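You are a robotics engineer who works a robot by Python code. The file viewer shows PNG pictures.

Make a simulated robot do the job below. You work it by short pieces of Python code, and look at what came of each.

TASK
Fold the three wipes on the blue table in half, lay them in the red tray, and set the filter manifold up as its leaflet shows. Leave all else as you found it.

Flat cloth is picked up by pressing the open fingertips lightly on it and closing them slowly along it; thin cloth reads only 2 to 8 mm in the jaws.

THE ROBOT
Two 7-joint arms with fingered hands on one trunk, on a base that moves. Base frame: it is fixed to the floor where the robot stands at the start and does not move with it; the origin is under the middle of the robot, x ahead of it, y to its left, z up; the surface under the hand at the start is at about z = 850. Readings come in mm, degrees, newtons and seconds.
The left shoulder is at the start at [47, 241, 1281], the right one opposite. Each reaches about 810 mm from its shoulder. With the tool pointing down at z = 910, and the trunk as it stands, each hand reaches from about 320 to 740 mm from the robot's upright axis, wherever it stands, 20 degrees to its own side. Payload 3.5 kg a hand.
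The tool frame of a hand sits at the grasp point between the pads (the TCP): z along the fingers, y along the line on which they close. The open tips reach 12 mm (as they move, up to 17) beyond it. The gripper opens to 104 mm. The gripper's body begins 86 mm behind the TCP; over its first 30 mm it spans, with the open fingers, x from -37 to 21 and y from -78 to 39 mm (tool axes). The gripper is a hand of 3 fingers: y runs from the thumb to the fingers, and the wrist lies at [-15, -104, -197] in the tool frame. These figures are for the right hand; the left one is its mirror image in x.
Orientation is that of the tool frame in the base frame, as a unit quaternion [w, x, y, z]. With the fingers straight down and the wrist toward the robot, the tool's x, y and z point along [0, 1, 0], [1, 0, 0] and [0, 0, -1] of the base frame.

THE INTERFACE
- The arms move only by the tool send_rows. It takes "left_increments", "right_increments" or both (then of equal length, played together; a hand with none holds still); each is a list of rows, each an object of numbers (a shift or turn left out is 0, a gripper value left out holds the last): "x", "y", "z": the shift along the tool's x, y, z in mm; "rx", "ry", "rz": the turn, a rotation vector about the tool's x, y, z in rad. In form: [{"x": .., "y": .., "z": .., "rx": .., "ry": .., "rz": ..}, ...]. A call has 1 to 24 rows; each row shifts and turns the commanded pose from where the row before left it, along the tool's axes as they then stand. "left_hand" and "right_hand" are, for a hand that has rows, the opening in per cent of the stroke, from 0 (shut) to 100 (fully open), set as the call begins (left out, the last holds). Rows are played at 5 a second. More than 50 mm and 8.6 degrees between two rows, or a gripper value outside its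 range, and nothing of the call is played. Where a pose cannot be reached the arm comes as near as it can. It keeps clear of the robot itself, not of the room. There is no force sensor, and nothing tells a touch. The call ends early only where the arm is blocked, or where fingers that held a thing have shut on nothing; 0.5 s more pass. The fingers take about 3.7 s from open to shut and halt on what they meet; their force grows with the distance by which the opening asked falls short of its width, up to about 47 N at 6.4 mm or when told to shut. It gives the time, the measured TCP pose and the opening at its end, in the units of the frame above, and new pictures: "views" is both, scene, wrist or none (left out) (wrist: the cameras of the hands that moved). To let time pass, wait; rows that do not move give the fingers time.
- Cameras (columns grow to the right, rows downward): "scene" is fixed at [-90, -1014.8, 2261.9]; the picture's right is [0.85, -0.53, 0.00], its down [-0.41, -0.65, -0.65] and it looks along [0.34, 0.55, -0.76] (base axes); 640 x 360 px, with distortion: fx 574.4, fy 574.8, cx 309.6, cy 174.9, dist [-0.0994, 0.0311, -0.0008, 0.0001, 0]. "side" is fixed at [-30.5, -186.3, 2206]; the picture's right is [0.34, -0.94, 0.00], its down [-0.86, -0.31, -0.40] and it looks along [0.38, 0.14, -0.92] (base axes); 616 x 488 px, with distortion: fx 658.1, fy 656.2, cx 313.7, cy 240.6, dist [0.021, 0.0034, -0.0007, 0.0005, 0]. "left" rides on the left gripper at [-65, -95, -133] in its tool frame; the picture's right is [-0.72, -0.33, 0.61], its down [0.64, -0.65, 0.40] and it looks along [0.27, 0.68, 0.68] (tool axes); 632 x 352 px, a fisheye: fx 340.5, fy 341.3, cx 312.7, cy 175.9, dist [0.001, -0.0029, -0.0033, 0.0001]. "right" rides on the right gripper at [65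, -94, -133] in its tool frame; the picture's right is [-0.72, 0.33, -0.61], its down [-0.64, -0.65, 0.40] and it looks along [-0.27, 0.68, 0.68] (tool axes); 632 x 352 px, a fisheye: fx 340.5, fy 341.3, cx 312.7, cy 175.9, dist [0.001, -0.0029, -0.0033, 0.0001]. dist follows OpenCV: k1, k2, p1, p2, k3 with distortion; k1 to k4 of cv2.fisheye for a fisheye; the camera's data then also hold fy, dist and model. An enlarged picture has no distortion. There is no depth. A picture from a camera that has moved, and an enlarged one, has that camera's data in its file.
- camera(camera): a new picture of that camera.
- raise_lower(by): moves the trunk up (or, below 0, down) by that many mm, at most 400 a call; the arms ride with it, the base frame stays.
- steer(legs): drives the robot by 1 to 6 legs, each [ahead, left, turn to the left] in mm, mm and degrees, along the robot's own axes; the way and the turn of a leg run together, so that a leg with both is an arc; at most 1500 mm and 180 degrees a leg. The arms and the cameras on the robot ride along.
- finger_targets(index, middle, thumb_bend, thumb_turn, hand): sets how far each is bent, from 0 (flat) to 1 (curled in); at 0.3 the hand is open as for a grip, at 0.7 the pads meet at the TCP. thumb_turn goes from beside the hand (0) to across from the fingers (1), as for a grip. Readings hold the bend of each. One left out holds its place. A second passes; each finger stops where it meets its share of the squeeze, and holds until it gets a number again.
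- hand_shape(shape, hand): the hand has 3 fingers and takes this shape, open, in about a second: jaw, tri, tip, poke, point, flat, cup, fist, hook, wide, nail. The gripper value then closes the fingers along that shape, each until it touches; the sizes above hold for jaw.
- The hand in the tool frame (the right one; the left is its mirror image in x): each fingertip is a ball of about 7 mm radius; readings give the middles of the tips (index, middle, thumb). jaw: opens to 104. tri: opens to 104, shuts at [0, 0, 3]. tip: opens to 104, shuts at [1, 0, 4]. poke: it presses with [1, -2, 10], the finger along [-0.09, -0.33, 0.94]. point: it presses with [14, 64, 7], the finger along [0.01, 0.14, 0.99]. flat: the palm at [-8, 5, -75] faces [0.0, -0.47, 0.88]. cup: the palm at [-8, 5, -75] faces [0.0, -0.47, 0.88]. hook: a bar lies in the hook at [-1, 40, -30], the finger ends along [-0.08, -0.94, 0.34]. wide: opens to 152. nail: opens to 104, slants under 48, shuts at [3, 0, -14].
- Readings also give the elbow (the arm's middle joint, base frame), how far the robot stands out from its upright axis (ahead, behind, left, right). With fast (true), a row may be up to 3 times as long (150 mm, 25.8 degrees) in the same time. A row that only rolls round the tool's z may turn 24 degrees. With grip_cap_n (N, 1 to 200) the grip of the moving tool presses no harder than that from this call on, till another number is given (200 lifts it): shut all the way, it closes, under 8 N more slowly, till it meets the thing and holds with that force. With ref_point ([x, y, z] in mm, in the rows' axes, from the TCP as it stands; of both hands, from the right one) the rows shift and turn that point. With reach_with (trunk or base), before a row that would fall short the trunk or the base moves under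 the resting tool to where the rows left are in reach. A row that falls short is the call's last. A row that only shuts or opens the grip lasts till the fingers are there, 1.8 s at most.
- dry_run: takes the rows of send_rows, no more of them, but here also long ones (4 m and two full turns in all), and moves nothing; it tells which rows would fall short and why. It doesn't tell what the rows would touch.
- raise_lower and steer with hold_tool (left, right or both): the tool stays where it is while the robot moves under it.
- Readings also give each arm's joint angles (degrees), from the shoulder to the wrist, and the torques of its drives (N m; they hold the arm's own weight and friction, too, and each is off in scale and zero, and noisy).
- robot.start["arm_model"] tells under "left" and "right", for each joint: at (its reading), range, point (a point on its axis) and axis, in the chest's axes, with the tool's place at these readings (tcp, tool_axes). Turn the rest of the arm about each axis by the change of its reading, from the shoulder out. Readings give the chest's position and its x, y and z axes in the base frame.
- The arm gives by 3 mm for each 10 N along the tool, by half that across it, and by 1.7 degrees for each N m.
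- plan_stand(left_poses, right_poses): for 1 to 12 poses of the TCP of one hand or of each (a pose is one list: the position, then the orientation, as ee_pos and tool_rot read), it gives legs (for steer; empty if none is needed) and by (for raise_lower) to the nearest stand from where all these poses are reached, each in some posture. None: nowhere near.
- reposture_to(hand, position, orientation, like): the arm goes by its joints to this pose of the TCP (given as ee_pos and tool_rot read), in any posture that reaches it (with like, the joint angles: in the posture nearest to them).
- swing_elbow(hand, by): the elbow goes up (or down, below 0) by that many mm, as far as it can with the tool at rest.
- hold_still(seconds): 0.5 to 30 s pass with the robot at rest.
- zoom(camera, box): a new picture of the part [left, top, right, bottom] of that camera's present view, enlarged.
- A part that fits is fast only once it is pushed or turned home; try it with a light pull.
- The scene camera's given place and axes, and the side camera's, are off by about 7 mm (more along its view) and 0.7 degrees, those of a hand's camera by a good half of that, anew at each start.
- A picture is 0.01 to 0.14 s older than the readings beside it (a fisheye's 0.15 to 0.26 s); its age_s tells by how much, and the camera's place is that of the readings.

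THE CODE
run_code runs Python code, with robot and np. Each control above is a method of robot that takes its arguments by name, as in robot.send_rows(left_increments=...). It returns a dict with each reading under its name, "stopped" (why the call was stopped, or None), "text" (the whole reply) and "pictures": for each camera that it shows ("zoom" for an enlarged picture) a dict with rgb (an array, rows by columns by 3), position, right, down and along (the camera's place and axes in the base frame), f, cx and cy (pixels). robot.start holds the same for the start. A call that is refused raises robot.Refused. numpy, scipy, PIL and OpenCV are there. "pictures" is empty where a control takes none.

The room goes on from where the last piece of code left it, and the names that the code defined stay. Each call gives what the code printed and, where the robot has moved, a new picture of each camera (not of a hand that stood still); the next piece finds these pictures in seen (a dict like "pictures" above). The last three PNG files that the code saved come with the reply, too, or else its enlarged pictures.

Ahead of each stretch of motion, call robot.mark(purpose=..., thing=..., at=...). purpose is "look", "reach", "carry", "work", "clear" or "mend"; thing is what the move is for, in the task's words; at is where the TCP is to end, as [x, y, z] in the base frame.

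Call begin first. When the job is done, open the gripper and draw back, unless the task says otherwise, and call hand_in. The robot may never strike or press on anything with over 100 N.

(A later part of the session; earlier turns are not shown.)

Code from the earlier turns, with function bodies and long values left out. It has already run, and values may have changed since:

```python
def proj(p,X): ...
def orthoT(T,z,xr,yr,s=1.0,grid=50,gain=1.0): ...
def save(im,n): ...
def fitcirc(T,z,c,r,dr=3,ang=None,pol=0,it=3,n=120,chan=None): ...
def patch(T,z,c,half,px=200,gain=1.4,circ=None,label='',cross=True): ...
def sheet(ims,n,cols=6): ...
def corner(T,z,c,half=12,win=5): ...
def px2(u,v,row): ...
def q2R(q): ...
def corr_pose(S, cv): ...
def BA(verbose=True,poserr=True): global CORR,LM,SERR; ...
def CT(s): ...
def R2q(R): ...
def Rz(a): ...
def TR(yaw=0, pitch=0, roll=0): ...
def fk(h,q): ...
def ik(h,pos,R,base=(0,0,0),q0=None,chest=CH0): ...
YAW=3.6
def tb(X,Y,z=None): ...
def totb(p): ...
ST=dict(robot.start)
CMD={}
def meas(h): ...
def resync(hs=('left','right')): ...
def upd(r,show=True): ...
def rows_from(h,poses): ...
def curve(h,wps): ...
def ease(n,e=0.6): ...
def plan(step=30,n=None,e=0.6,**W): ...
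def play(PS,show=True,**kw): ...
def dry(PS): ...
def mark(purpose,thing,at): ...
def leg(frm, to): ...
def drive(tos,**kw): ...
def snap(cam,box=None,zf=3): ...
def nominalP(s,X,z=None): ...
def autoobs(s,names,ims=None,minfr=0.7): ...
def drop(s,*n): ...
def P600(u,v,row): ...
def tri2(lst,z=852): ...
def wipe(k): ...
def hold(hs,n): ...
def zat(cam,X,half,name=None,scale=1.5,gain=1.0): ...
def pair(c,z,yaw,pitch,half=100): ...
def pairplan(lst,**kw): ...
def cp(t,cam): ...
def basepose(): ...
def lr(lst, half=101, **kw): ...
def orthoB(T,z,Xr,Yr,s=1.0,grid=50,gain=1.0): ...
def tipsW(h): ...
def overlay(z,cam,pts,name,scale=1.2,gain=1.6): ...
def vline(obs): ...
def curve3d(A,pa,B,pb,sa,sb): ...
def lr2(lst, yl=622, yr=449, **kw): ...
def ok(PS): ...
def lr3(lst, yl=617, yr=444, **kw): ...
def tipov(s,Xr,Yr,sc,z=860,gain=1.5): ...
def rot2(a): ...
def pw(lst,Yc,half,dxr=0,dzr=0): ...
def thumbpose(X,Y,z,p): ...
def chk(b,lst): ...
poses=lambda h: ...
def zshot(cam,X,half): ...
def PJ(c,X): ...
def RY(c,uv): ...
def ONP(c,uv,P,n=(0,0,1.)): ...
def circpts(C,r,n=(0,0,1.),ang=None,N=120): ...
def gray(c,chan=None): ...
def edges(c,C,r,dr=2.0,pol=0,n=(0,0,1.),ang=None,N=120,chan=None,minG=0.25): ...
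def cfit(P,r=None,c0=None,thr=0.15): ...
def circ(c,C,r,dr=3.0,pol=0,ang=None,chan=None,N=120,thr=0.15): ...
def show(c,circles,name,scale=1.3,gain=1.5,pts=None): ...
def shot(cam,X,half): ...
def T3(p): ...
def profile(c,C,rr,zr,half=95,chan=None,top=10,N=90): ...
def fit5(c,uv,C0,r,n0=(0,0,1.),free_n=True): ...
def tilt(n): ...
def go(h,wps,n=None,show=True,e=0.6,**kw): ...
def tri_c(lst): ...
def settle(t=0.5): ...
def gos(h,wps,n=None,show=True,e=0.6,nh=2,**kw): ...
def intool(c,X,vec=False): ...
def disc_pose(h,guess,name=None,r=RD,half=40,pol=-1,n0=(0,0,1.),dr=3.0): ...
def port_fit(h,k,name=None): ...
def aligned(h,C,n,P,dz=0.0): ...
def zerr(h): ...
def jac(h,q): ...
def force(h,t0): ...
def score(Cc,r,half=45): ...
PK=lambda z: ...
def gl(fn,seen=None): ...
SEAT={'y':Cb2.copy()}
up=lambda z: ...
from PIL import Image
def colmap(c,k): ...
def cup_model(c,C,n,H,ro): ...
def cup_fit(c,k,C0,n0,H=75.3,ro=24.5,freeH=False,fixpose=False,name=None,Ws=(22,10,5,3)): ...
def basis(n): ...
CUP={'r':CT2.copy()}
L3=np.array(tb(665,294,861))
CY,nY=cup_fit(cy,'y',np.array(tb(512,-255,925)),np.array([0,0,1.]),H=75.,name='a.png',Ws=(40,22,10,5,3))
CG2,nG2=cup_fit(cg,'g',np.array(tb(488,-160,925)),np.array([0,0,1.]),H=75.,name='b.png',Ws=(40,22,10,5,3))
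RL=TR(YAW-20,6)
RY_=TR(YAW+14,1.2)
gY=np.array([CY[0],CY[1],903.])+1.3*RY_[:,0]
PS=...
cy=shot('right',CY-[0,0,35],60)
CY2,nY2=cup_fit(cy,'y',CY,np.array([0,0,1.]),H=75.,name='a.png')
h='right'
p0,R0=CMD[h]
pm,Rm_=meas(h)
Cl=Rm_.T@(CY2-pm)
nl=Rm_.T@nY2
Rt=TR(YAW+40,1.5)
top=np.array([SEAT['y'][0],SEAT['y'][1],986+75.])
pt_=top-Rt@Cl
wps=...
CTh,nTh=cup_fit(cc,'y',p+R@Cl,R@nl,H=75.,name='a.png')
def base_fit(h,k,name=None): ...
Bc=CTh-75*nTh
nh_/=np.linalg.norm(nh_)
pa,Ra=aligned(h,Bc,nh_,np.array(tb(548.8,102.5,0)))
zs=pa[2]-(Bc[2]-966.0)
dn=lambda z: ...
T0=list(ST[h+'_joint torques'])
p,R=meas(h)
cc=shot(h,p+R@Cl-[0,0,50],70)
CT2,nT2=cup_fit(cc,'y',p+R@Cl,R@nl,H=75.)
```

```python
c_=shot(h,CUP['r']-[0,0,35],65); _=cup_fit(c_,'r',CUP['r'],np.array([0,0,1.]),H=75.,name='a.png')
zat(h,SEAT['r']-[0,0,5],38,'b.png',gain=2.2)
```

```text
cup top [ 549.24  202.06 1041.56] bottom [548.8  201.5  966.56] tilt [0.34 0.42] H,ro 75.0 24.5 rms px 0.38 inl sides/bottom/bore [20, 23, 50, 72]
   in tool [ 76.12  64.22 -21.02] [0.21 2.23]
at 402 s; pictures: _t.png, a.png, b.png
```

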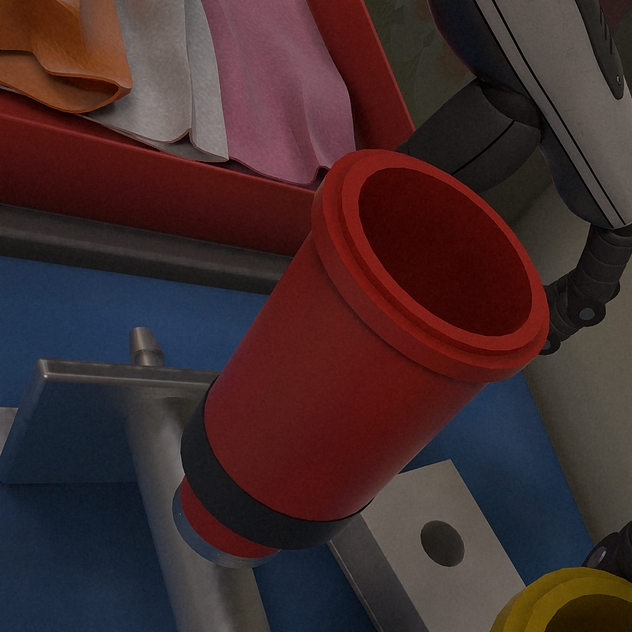

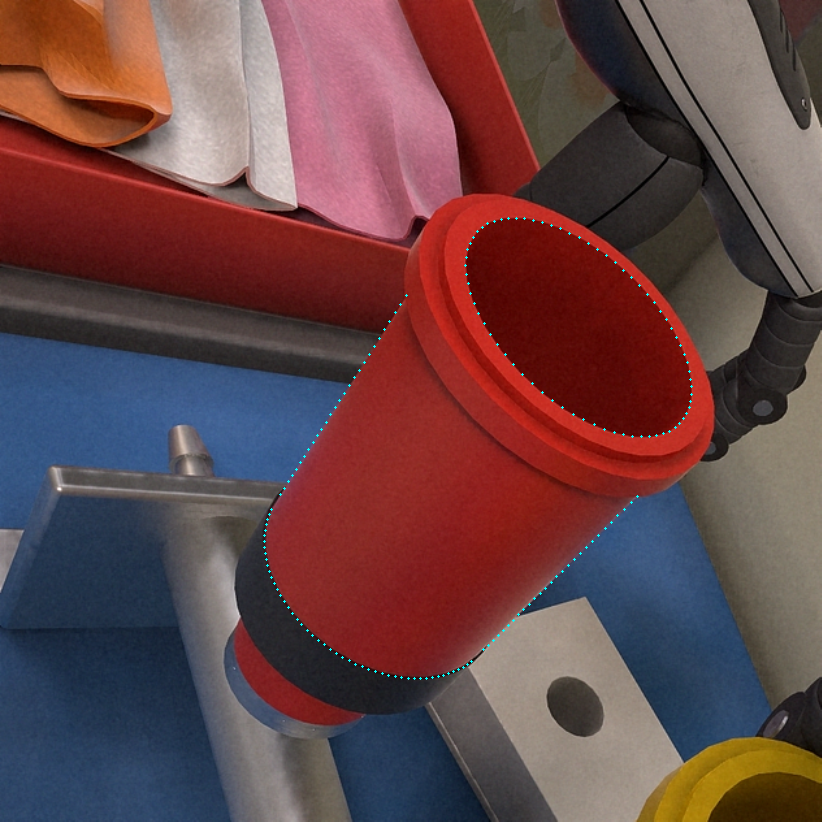

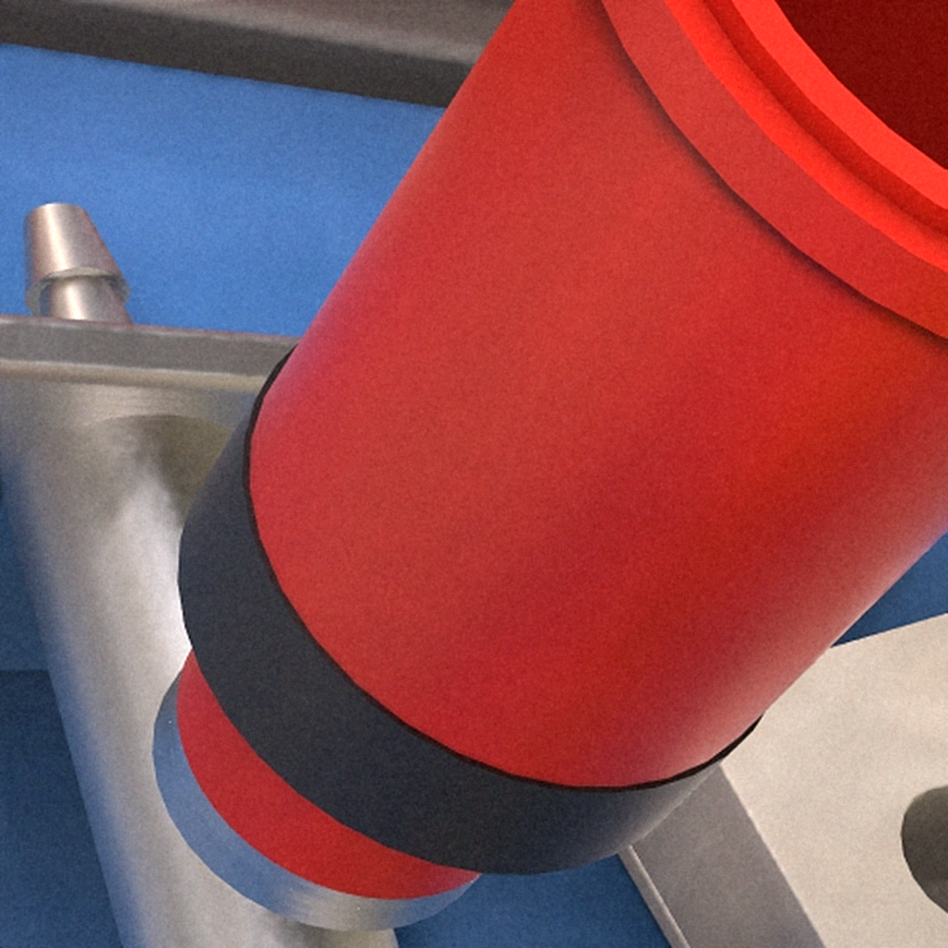

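```python
CUP['y']=CT2.copy()
p0,R0=CMD[h]
mark('clear','yellow cup',[p0[0],p0[1],1070])
play(hold([h],3),right_hand=70,show=False)
RG=TR(YAW+18,1.2)
gG=np.array([CG2[0],CG2[1],903.])+0.6*RG[:,0]; gG[2]=903
mark('reach','green cup',gG)
wps=[(p0+[0,0,28],R0),(p0+[0,-3,54],R0),(np.array(tb(537,50,1080)),TR(YAW+35,1.4)),(np.array(tb(508,-80,1050)),TR(YAW+24,1.3)),(np.array(tb(490,-150,995)),RG),(np.array([gG[0],gG[1],960.]),RG),(np.array([gG[0],gG[1],935.]),RG),(gG,RG)]
gos(h,wps,n=22,nh=1,show=False)
r=play(hold([h],7),right_hand=0,grip_cap_n=15)
cg=shot(h,CG2-[0,0,35],60); CG3,nG3=cup_fit(cg,'g',CG2,np.array([0,0,1.]),H=75.,name='a.png')
```

```text
every row is in reach
right fingertips at the last pose, as now bent (base frame): [[535.0, -107.0, 900.0], [540.0, -123.0, 900.0], [455.0, -145.0, 899.0]]
left [646.2 335.7 925.2] err [1.  0.5 0.2] [-0.2  0.2 -0.1] w 41.9
right [ 496.4 -129.6  903.1] err [-0.3 -0.8  0.1] [-0.2  0.   0.2] w 39.6
t 411.7 base [23.7, -102.0, 3.1] chest [49.1, -100.0, 1283.0]
 cup top [ 487.45 -159.54  926.12] bottom [ 487.19 -158.93  851.13] tilt [ 0.2  -0.47] H,ro 75.0 24.5 rms px 0.22 inl sides/bottom/bore [3, 25, 50, 52]
   in tool [  0.79   0.91 -23.01] [-0.72  1.16]
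at 412 s; pictures: scene, right, side, _t.png, a.png
```

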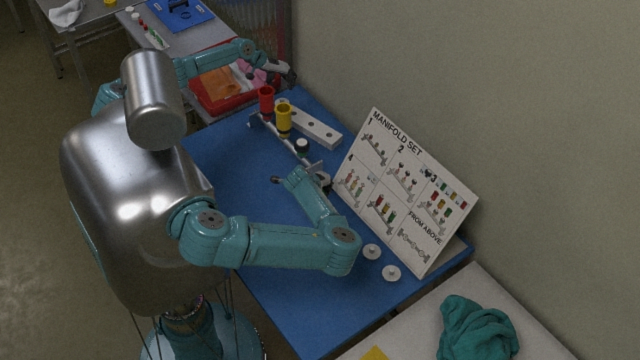

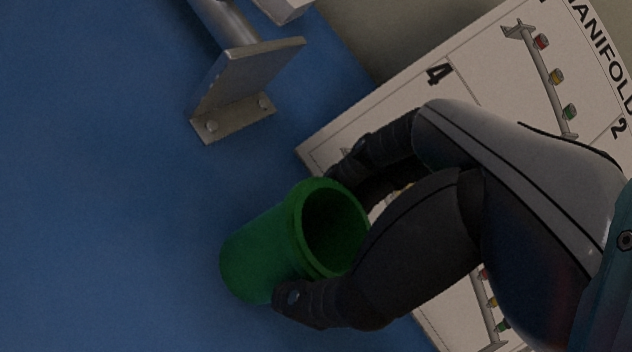

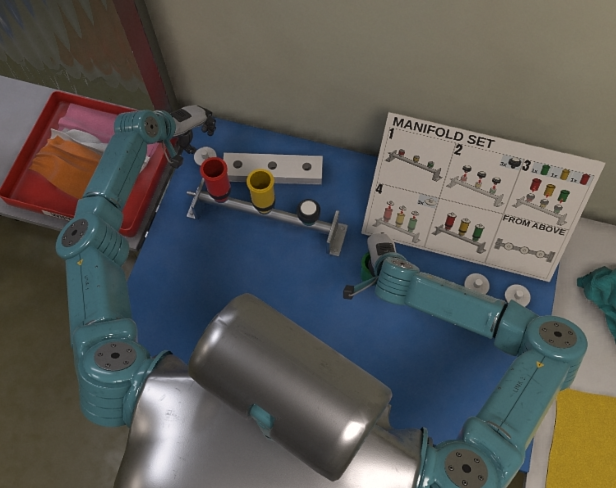

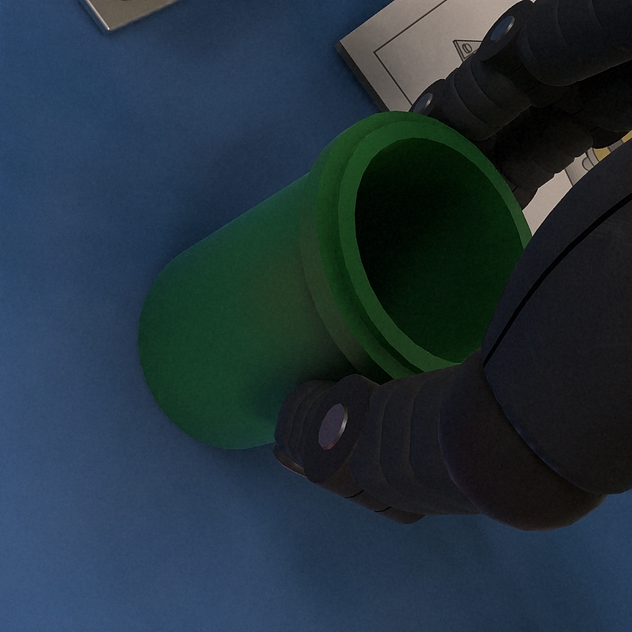

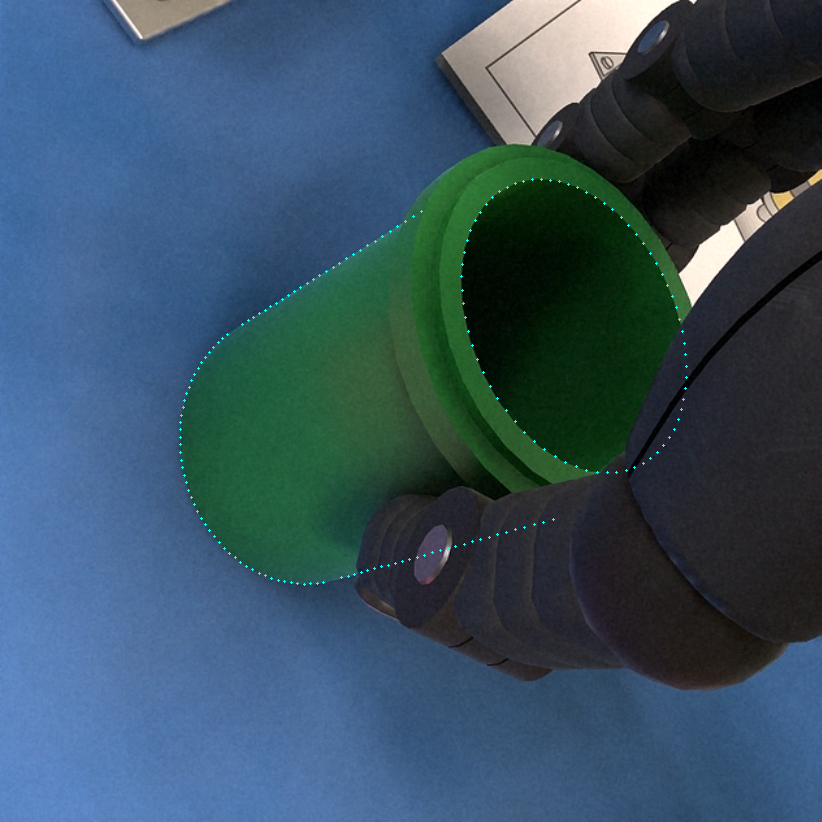

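```python
p0,R0=CMD[h]; pm,Rm_=meas(h)
Cl=Rm_.T@(CG3-pm); nl=Rm_.T@nG3
Rt=TR(YAW+26,1.0)
top=np.array(tb(549.6,2.8,986+75.5)); pt_=top-Rt@Cl
mark('carry','green cup',[pt_[0],pt_[1],1018])
wps=[(p0+[0,0,25],R0),(np.array(tb(489,-156,980)),TR(YAW+18,1.2)),(np.array(tb(506,-112,1032)),TR(YAW+21,1.1)),(np.array(tb(534,-38,1053)),TR(YAW+25,1.0)),(np.array(tb(546,-4,1050)),Rt),(pt_,Rt)]
gos(h,wps,n=15,nh=2)
p,R=meas(h); cc=shot(h,p+R@Cl-[0,0,50],70); CTh,nTh=cup_fit(cc,'g',p+R@Cl,R@nl,H=75.,name='a.png')
fb=base_fit(h,'g','b.png')
c_=shot(h,CUP['y']-[0,0,35],65); _=cup_fit(c_,'y',CUP['y'],np.array([0,0,1.]),H=75.)
zat(h,SEAT['y']-[0,0,5],38,'c.png',gain=2.2)
```

```text
every row is in reach
right fingertips at the last pose, as now bent (base frame): [[568.0, 55.0, 1035.0], [573.0, 38.0, 1035.0], [521.0, 21.0, 1035.0]]
left [646.2 335.7 925.3] err [1.  0.5 0.3] [-0.2  0.2 -0.1] w 41.9
right [ 547.4   36.3 1038.5] err [-0.9 -0.1  0. ] [-0.   0.1  0.1] w 39.6
t 415.2 base [23.7, -102.0, 3.1] chest [48.8, -100.0, 1284.1]
 cup top [ 548.75    2.78 1061.66] bottom [547.94   3.41 986.66] tilt [ 0.63 -0.48] H,ro 75.0 24.5 rms px 0.39 inl sides/bottom/bore [3, 23, 46, 47]
   in tool [  0.76   0.92 -23.15] [-0.7   1.27]
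  base [548.79   1.58 949.2 ] 25.25 0.07 0.47
  base [548.85   1.64 965.4 ] 25.2 0.11 0.48
 cup top [ 548.58  102.11 1041.72] bottom [547.89 101.61 966.72] tilt [0.53 0.38] H,ro 75.0 24.5 rms px 0.48 inl sides/bottom/bore [21, 26, 48, 72]
   in tool [90.   44.2  -2.49] [0.12 1.57]
at 415 s; pictures: scene, right, side, b.png, _t.png, c.png
```

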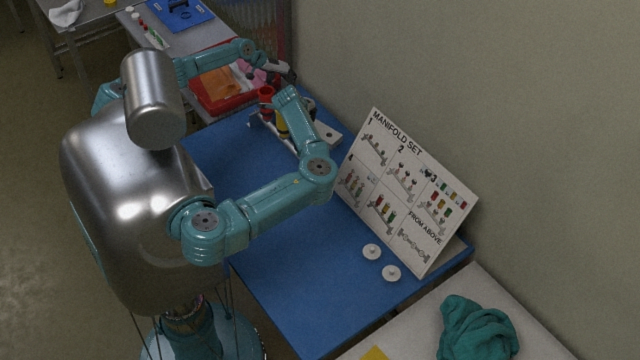

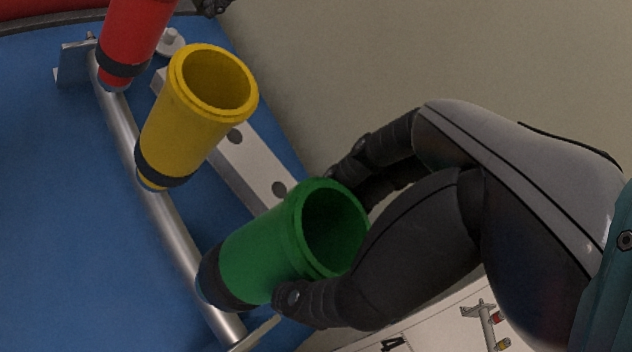

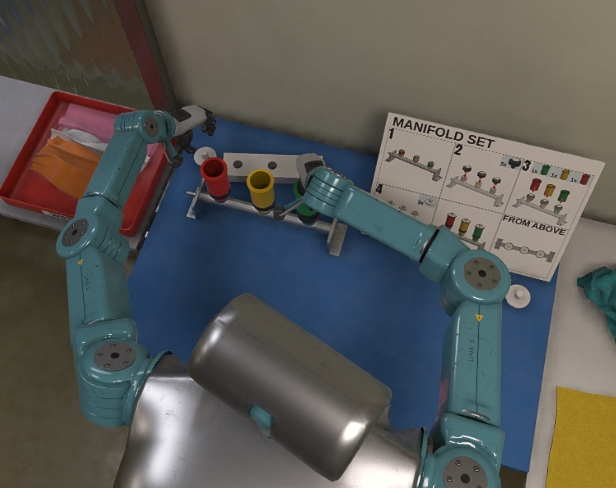

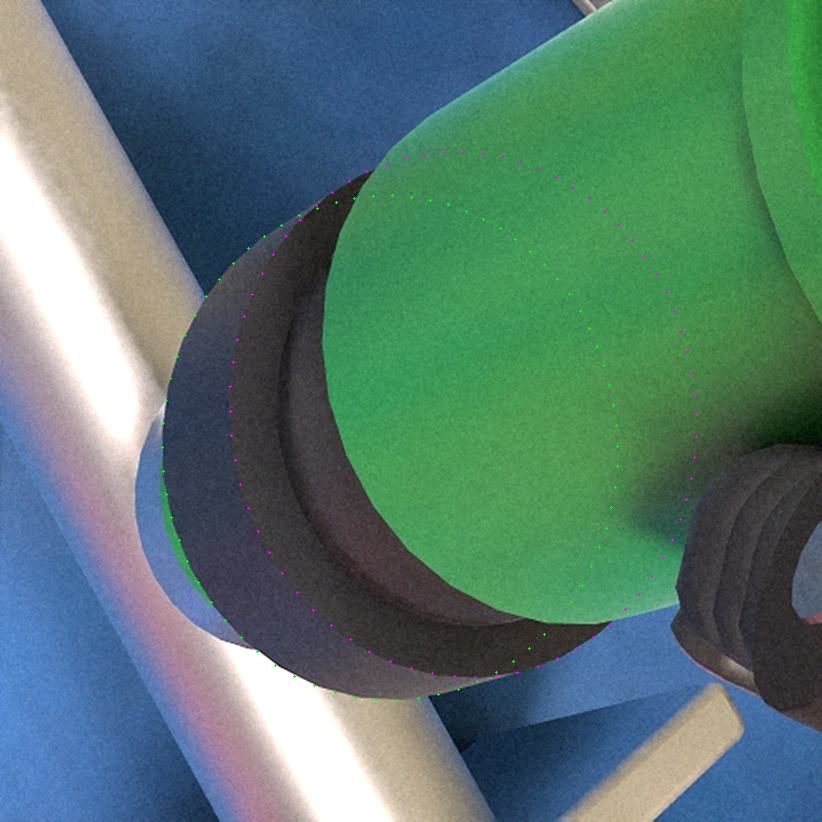

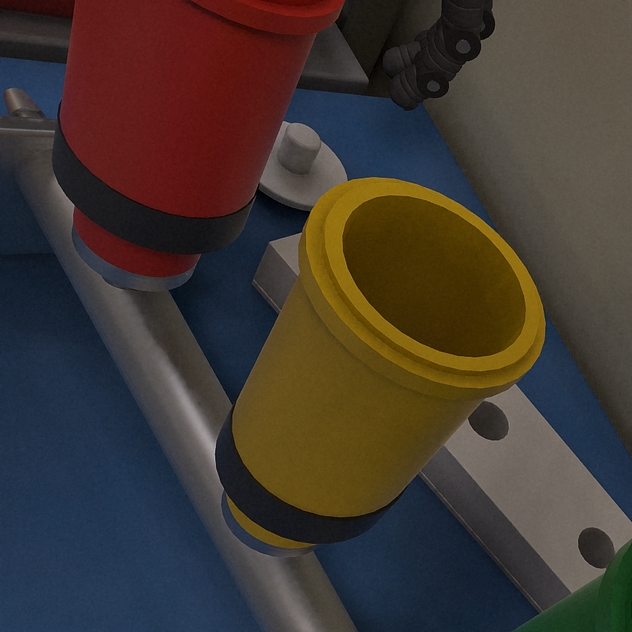

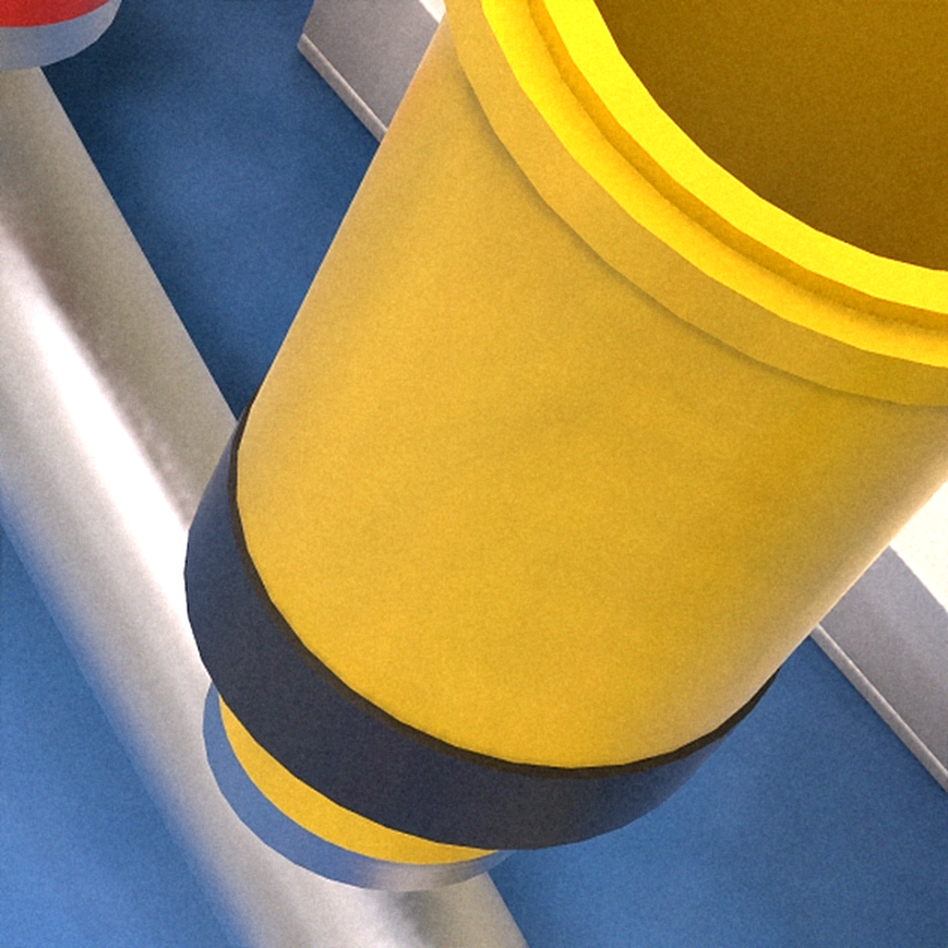

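```python
Bc=CTh-75*nTh
bias=Rz(YAW)@np.array([np.radians(0.4),np.radians(0.3),0]); nh_=nTh-bias; nh_/=np.linalg.norm(nh_)
pa,Ra=aligned(h,Bc,nh_,np.array(tb(548.1,1.7,0)))
zs=pa[2]-(Bc[2]-966.7)
mark('carry','green cup',[pa[0],pa[1],zs])
dn=lambda z:(np.array([pa[0],pa[1],z]),Ra)
T0=list(ST[h+'_joint torques'])
gos(h,[dn(zs+14),dn(zs+7),dn(zs-2.0)],n=10,nh=2)
print('F',force(h,T0),'zs',zs)
p,R=meas(h); cc=shot(h,p+R@Cl-[0,0,50],70); CT2,nT2=cup_fit(cc,'g',p+R@Cl,R@nl,H=75.)
zat(h,SEAT['g']-[0,0,5],38,'b.png',gain=2.2)
# lids from the fixed side camera and the left camera
zat('side',tb(521,-429,865),70,'c.png',gain=1.2)
```

```text
every row is in reach
right fingertips at the last pose, as now bent (base frame): [[568.0, 54.0, 1013.0], [573.0, 37.0, 1013.0], [521.0, 20.0, 1013.0]]
left [646.1 335.6 925.4] err [0.9 0.4 0.4] [-0.2  0.2 -0.1] w 41.9
right [ 547.6   35.  1018.4] err [-0.7 -0.4  1.9] [0.  0.1 0.1] w 38.9
t 417.8 base [23.7, -102.0, 3.1] chest [48.8, -100.0, 1283.2]
F 3.2 zs 1018.5310751716411
 cup top [ 548.54    1.59 1041.91] bottom [547.87   1.48 966.91] tilt [0.51 0.08] H,ro 75.0 24.5 rms px 0.4 inl sides/bottom/bore [3, 25, 49, 52]
   in tool [  0.72   0.63 -23.51] [-0.87  1.31]
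at 418 s; pictures: scene, right, side, _t.png, b.png, c.png
```

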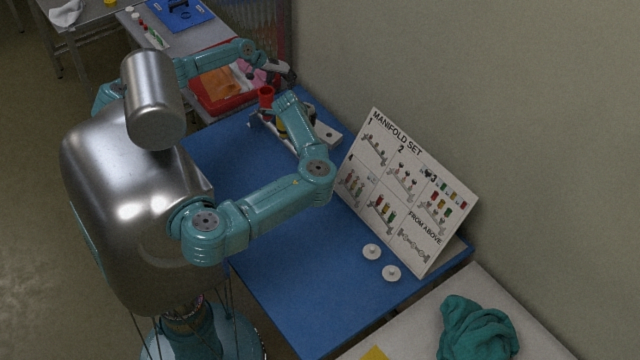

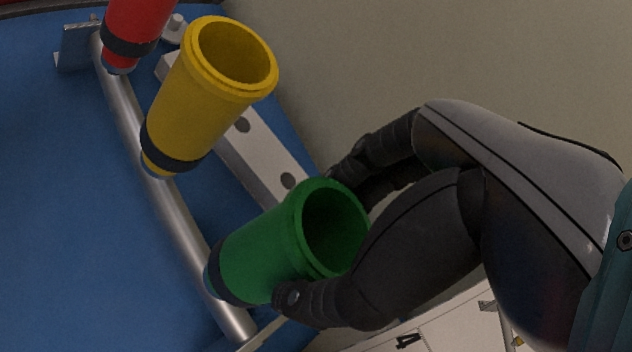

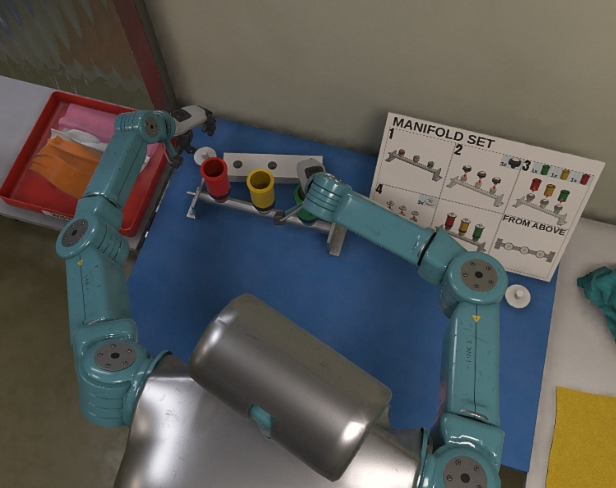

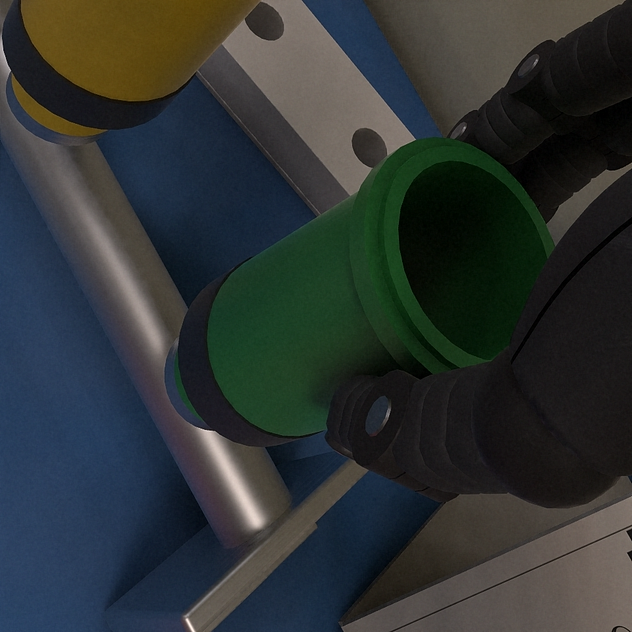

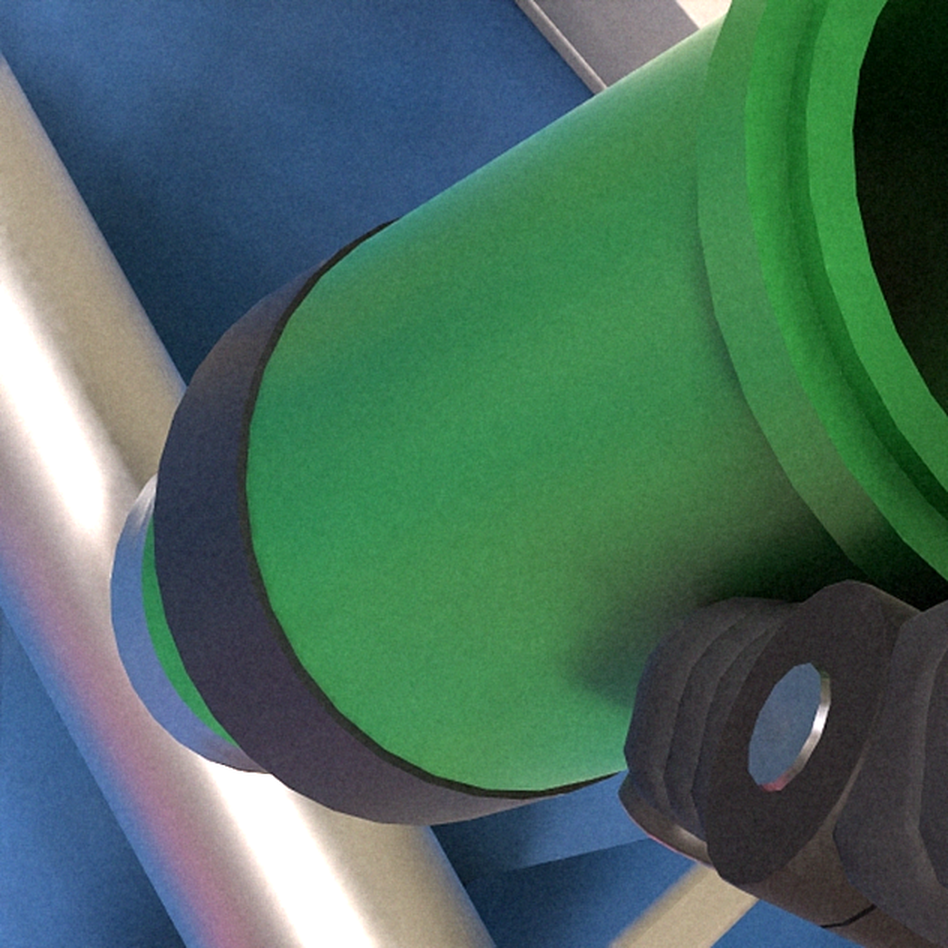

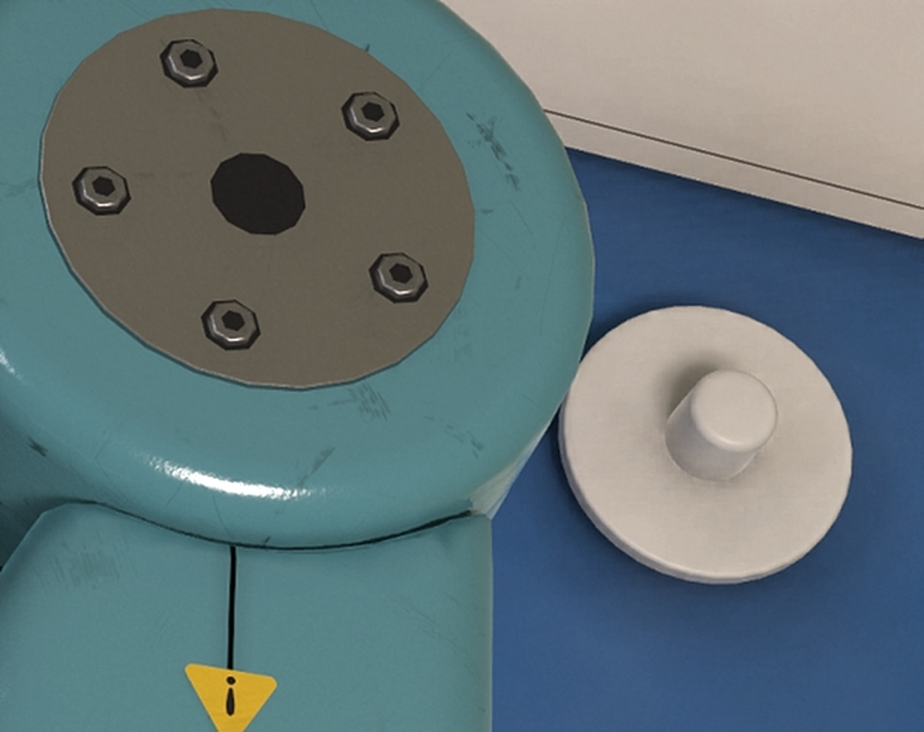

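```python
CUP['g']=CT2.copy()
cl=shot('left',L3+[0,0,5],36); 
Image.fromarray(np.clip(cl['rgb']*1.5,0,255).astype(np.uint8)).resize((948,948),Image.LANCZOS).save('a.png')
cr_=shot('right',L3+[0,0,5],40)
Image.fromarray(np.clip(cr_['rgb']*1.8,0,255).astype(np.uint8)).resize((948,948),Image.LANCZOS).save('b.png')
print(T3(cl['position']),T3(cr_['position']),cl['rgb'].shape,cr_['rgb'].shape)
```

```text
[ 542.25  270.26 1048.2 ] [ 434.92   19.79 1146.43] (632, 632, 3) (632, 632, 3)
at 418 s; pictures: a.png, _t.png, b.png
```

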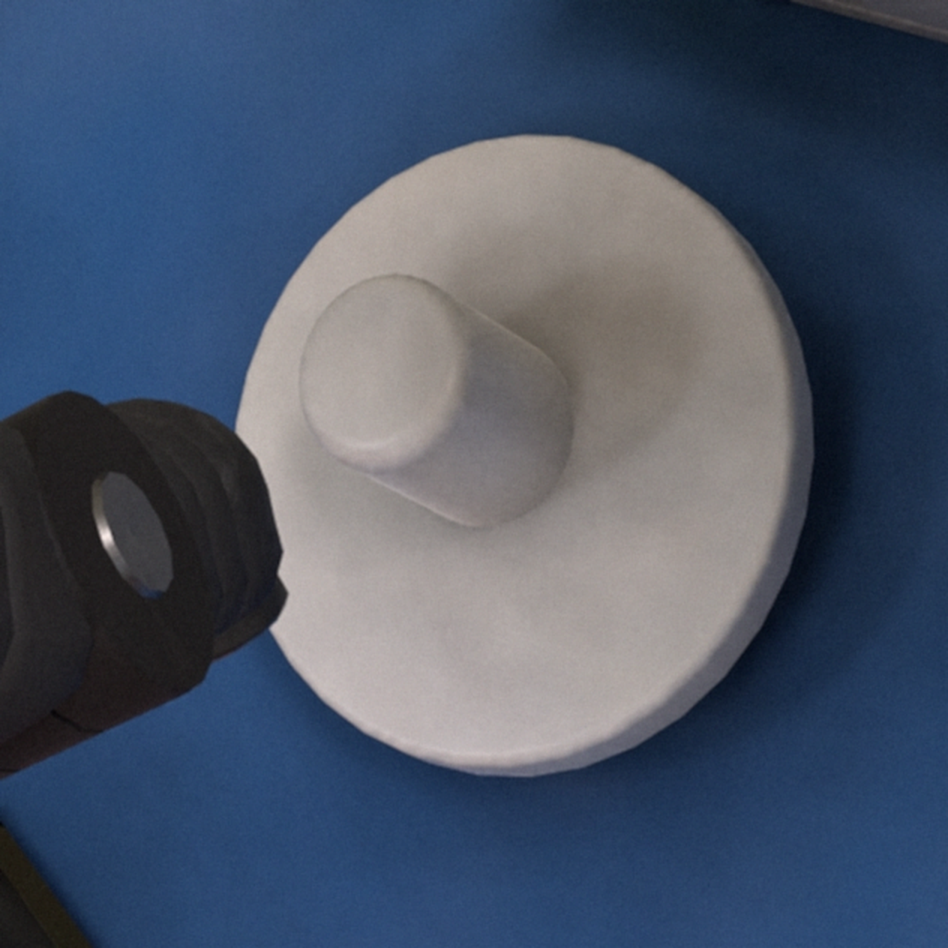

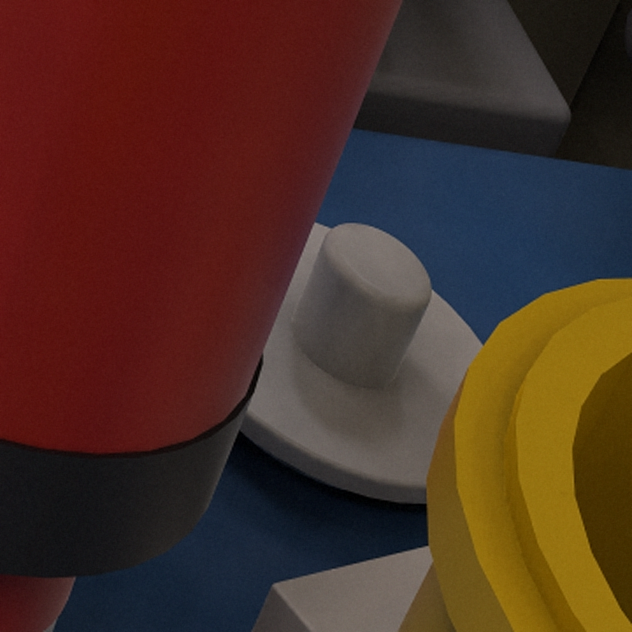

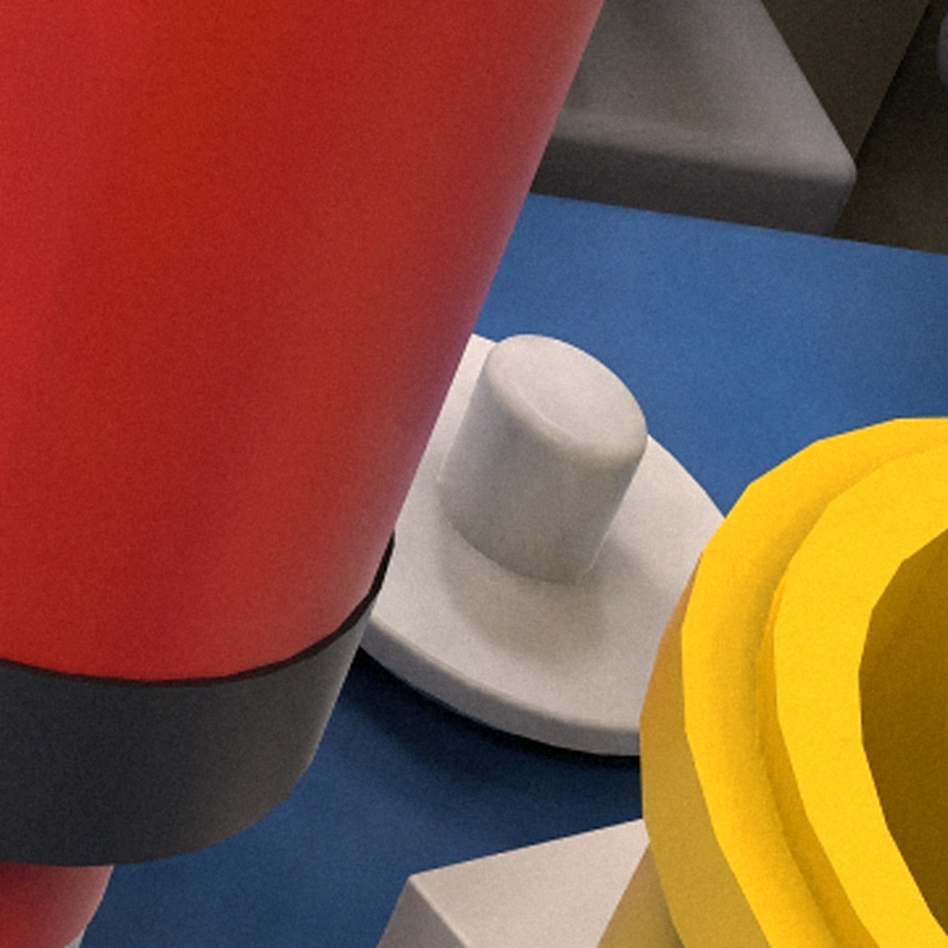

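```python
def tri(cs,uvs):
    A=np.zeros((3,3));b_=np.zeros(3)
    for c,uv in zip(cs,uvs):
        d=RY(c,np.array([uv],float))[0]; d/=np.linalg.norm(d); M=np.eye(3)-np.outer(d,d); A+=M; b_+=M@c['position']
    X=np.linalg.solve(A,b_); return X,[np.round(proj(c,X)[0]-uv,1) for c,uv in zip(cs,uvs)]
K,e=tri([cl,cr_],[np.array([384,372])/1.5,np.array([565,397])/1.5]); print(T3(K),e)
# fit lid: unknown x,y,ztop,r,thick with given ztop options
top=np.array([[238,425],[265,322],[313,248],[372,192],[450,150],[540,135],[630,153],[700,200],[755,270],[785,360],[790,470],[760,575],[700,660],[620,727],[530,757],[440,758],[350,722],[290,660]])/1.5
bot=np.array([[805,365],[813,450],[797,550],[760,630],[715,688],[660,737],[590,767],[520,777]])/1.5
kt=np.array([[300,372],[320,318],[360,281],[398,274],[440,290],[465,335],[466,385],[445,435],[405,465],[370,472],[325,447]])/1.5
for zt in (859,860,861,862,863):
    cc,r_,rms,m=cfit(ONP(cl,top,[0,0,zt]),26,thr=0.6); s=f"zt {zt}: c {T3(np.r_[cc,zt])} r {r_:.2f}"
    best=min(((np.std(np.linalg.norm(ONP(cl,bot,[0,0,z])[:,:2]-cc,axis=1)-r_)+abs(np.mean(np.linalg.norm(ONP(cl,bot,[0,0,z])[:,:2]-cc,axis=1)-r_)),z) for z in np.arange(850,zt,0.1)))
    bk=min(((np.std(np.linalg.norm(ONP(cl,kt,[0,0,z])[:,:2]-cc,axis=1)),z,np.mean(np.linalg.norm(ONP(cl,kt,[0,0,z])[:,:2]-cc,axis=1))) for z in np.arange(870,885,0.1)))
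    print(s,'under',round(best[1],1),'knob top',round(bk[1],1),'r',round(bk[2],2))
```

```text
[665.64 292.74 876.31] [array([-1.3, -1.2]), array([-1.1,  0.1])]
zt 859: c [665.61 292.62 859.  ] r 26.67 under 854.5 knob top 876.3 r 8.05
zt 860: c [664.96 292.5  860.  ] r 26.53 under 855.5 knob top 877.2 r 8.01
zt 861: c [664.31 292.38 861.  ] r 26.39 under 856.6 knob top 878.1 r 7.96
zt 862: c [663.66 292.26 862.  ] r 26.24 under 857.6 knob top 879.0 r 7.92
zt 863: c [663.01 292.14 863.  ] r 26.10 under 858.6 knob top 879.9 r 7.88
at 418 s; pictures: none, as the robot has not moved
```

```python
h='right'; p0,R0=CMD[h]
mark('clear','green cup',[p0[0],p0[1],1068])
PS={h:[(p0,R0)]*3+[(p0+[0,0,z],R0) for z in (5,16,32,50)]}
assert ok(PS); play(PS,right_hand=70,show=False)
L3=np.array(tb(665.2,292.5,860)); L1=np.array(tb(522,-385,860)); L2=np.array(tb(520,-473,860))
R1=TR(YAW+8,1.2)
gL=np.array([L3[0],L3[1],875.])-1.5*RL[:,0]-0.8*(Rz(YAW-20)@[1,0,0]); gL[2]=875
mark('reach','lids',gL)
PS=plan(n=17,right=[(np.array(tb(545,-25,1080)),TR(YAW+24,1.1)),(np.array(tb(532,-170,1060)),TR(YAW+17,1.2)),(np.array(tb(523,-340,990)),TR(YAW+10,1.2)),(np.array([L1[0],L1[1],945.]),R1),(np.array([L1[0],L1[1],915.]),R1)],
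        left=[(np.array([gL[0],gL[1],905.]),RL),(gL,RL)])
for k in PS: PS[k]=list(PS[k])+[PS[k][-1]]*2
assert ok(PS); r=play(PS,right_hand=40)
print([T3(t) for t in tipsW('left')])
zat('left',L3+[0,0,10],45,'a.png',gain=1.5)
c1=shot('right',L1+[0,0,5],40)
Image.fromarray(np.clip(c1['rgb']*1.5,0,255).astype(np.uint8)).resize((948,948),Image.LANCZOS).save('b.png')
```

```text
every row is in reach
right fingertips at the last pose, as now bent (base frame): [[569.0, 53.0, 1063.0], [573.0, 37.0, 1063.0], [520.0, 21.0, 1063.0]]
every row is in reach
left fingertips at the last pose, as now bent (base frame): [[671.0, 319.0, 874.0], [675.0, 336.0, 874.0], [619.0, 341.0, 869.0]]
right fingertips at the last pose, as now bent (base frame): [[587.0, -337.0, 912.0], [590.0, -354.0, 912.0], [502.0, -360.0, 911.0]]
left [645.3 333.1 875.4] err [1.  0.6 0.4] [-0.2  0.2 -0.1] w 41.9
right [ 545.4 -352.3  915.2] err [ 0.3 -0.8  0.2] [-0.  -0.2  0.1] w 40.3
t 424.7 base [23.7, -102.0, 3.1] chest [48.8, -99.9, 1283.5]
[array([689.15, 276.05, 874.09]), array([695.32, 292.96, 874.02]), array([637.48, 302.03, 868.58])]
at 425 s; pictures: scene, right, left, side, a.png, _t.png, b.png
```

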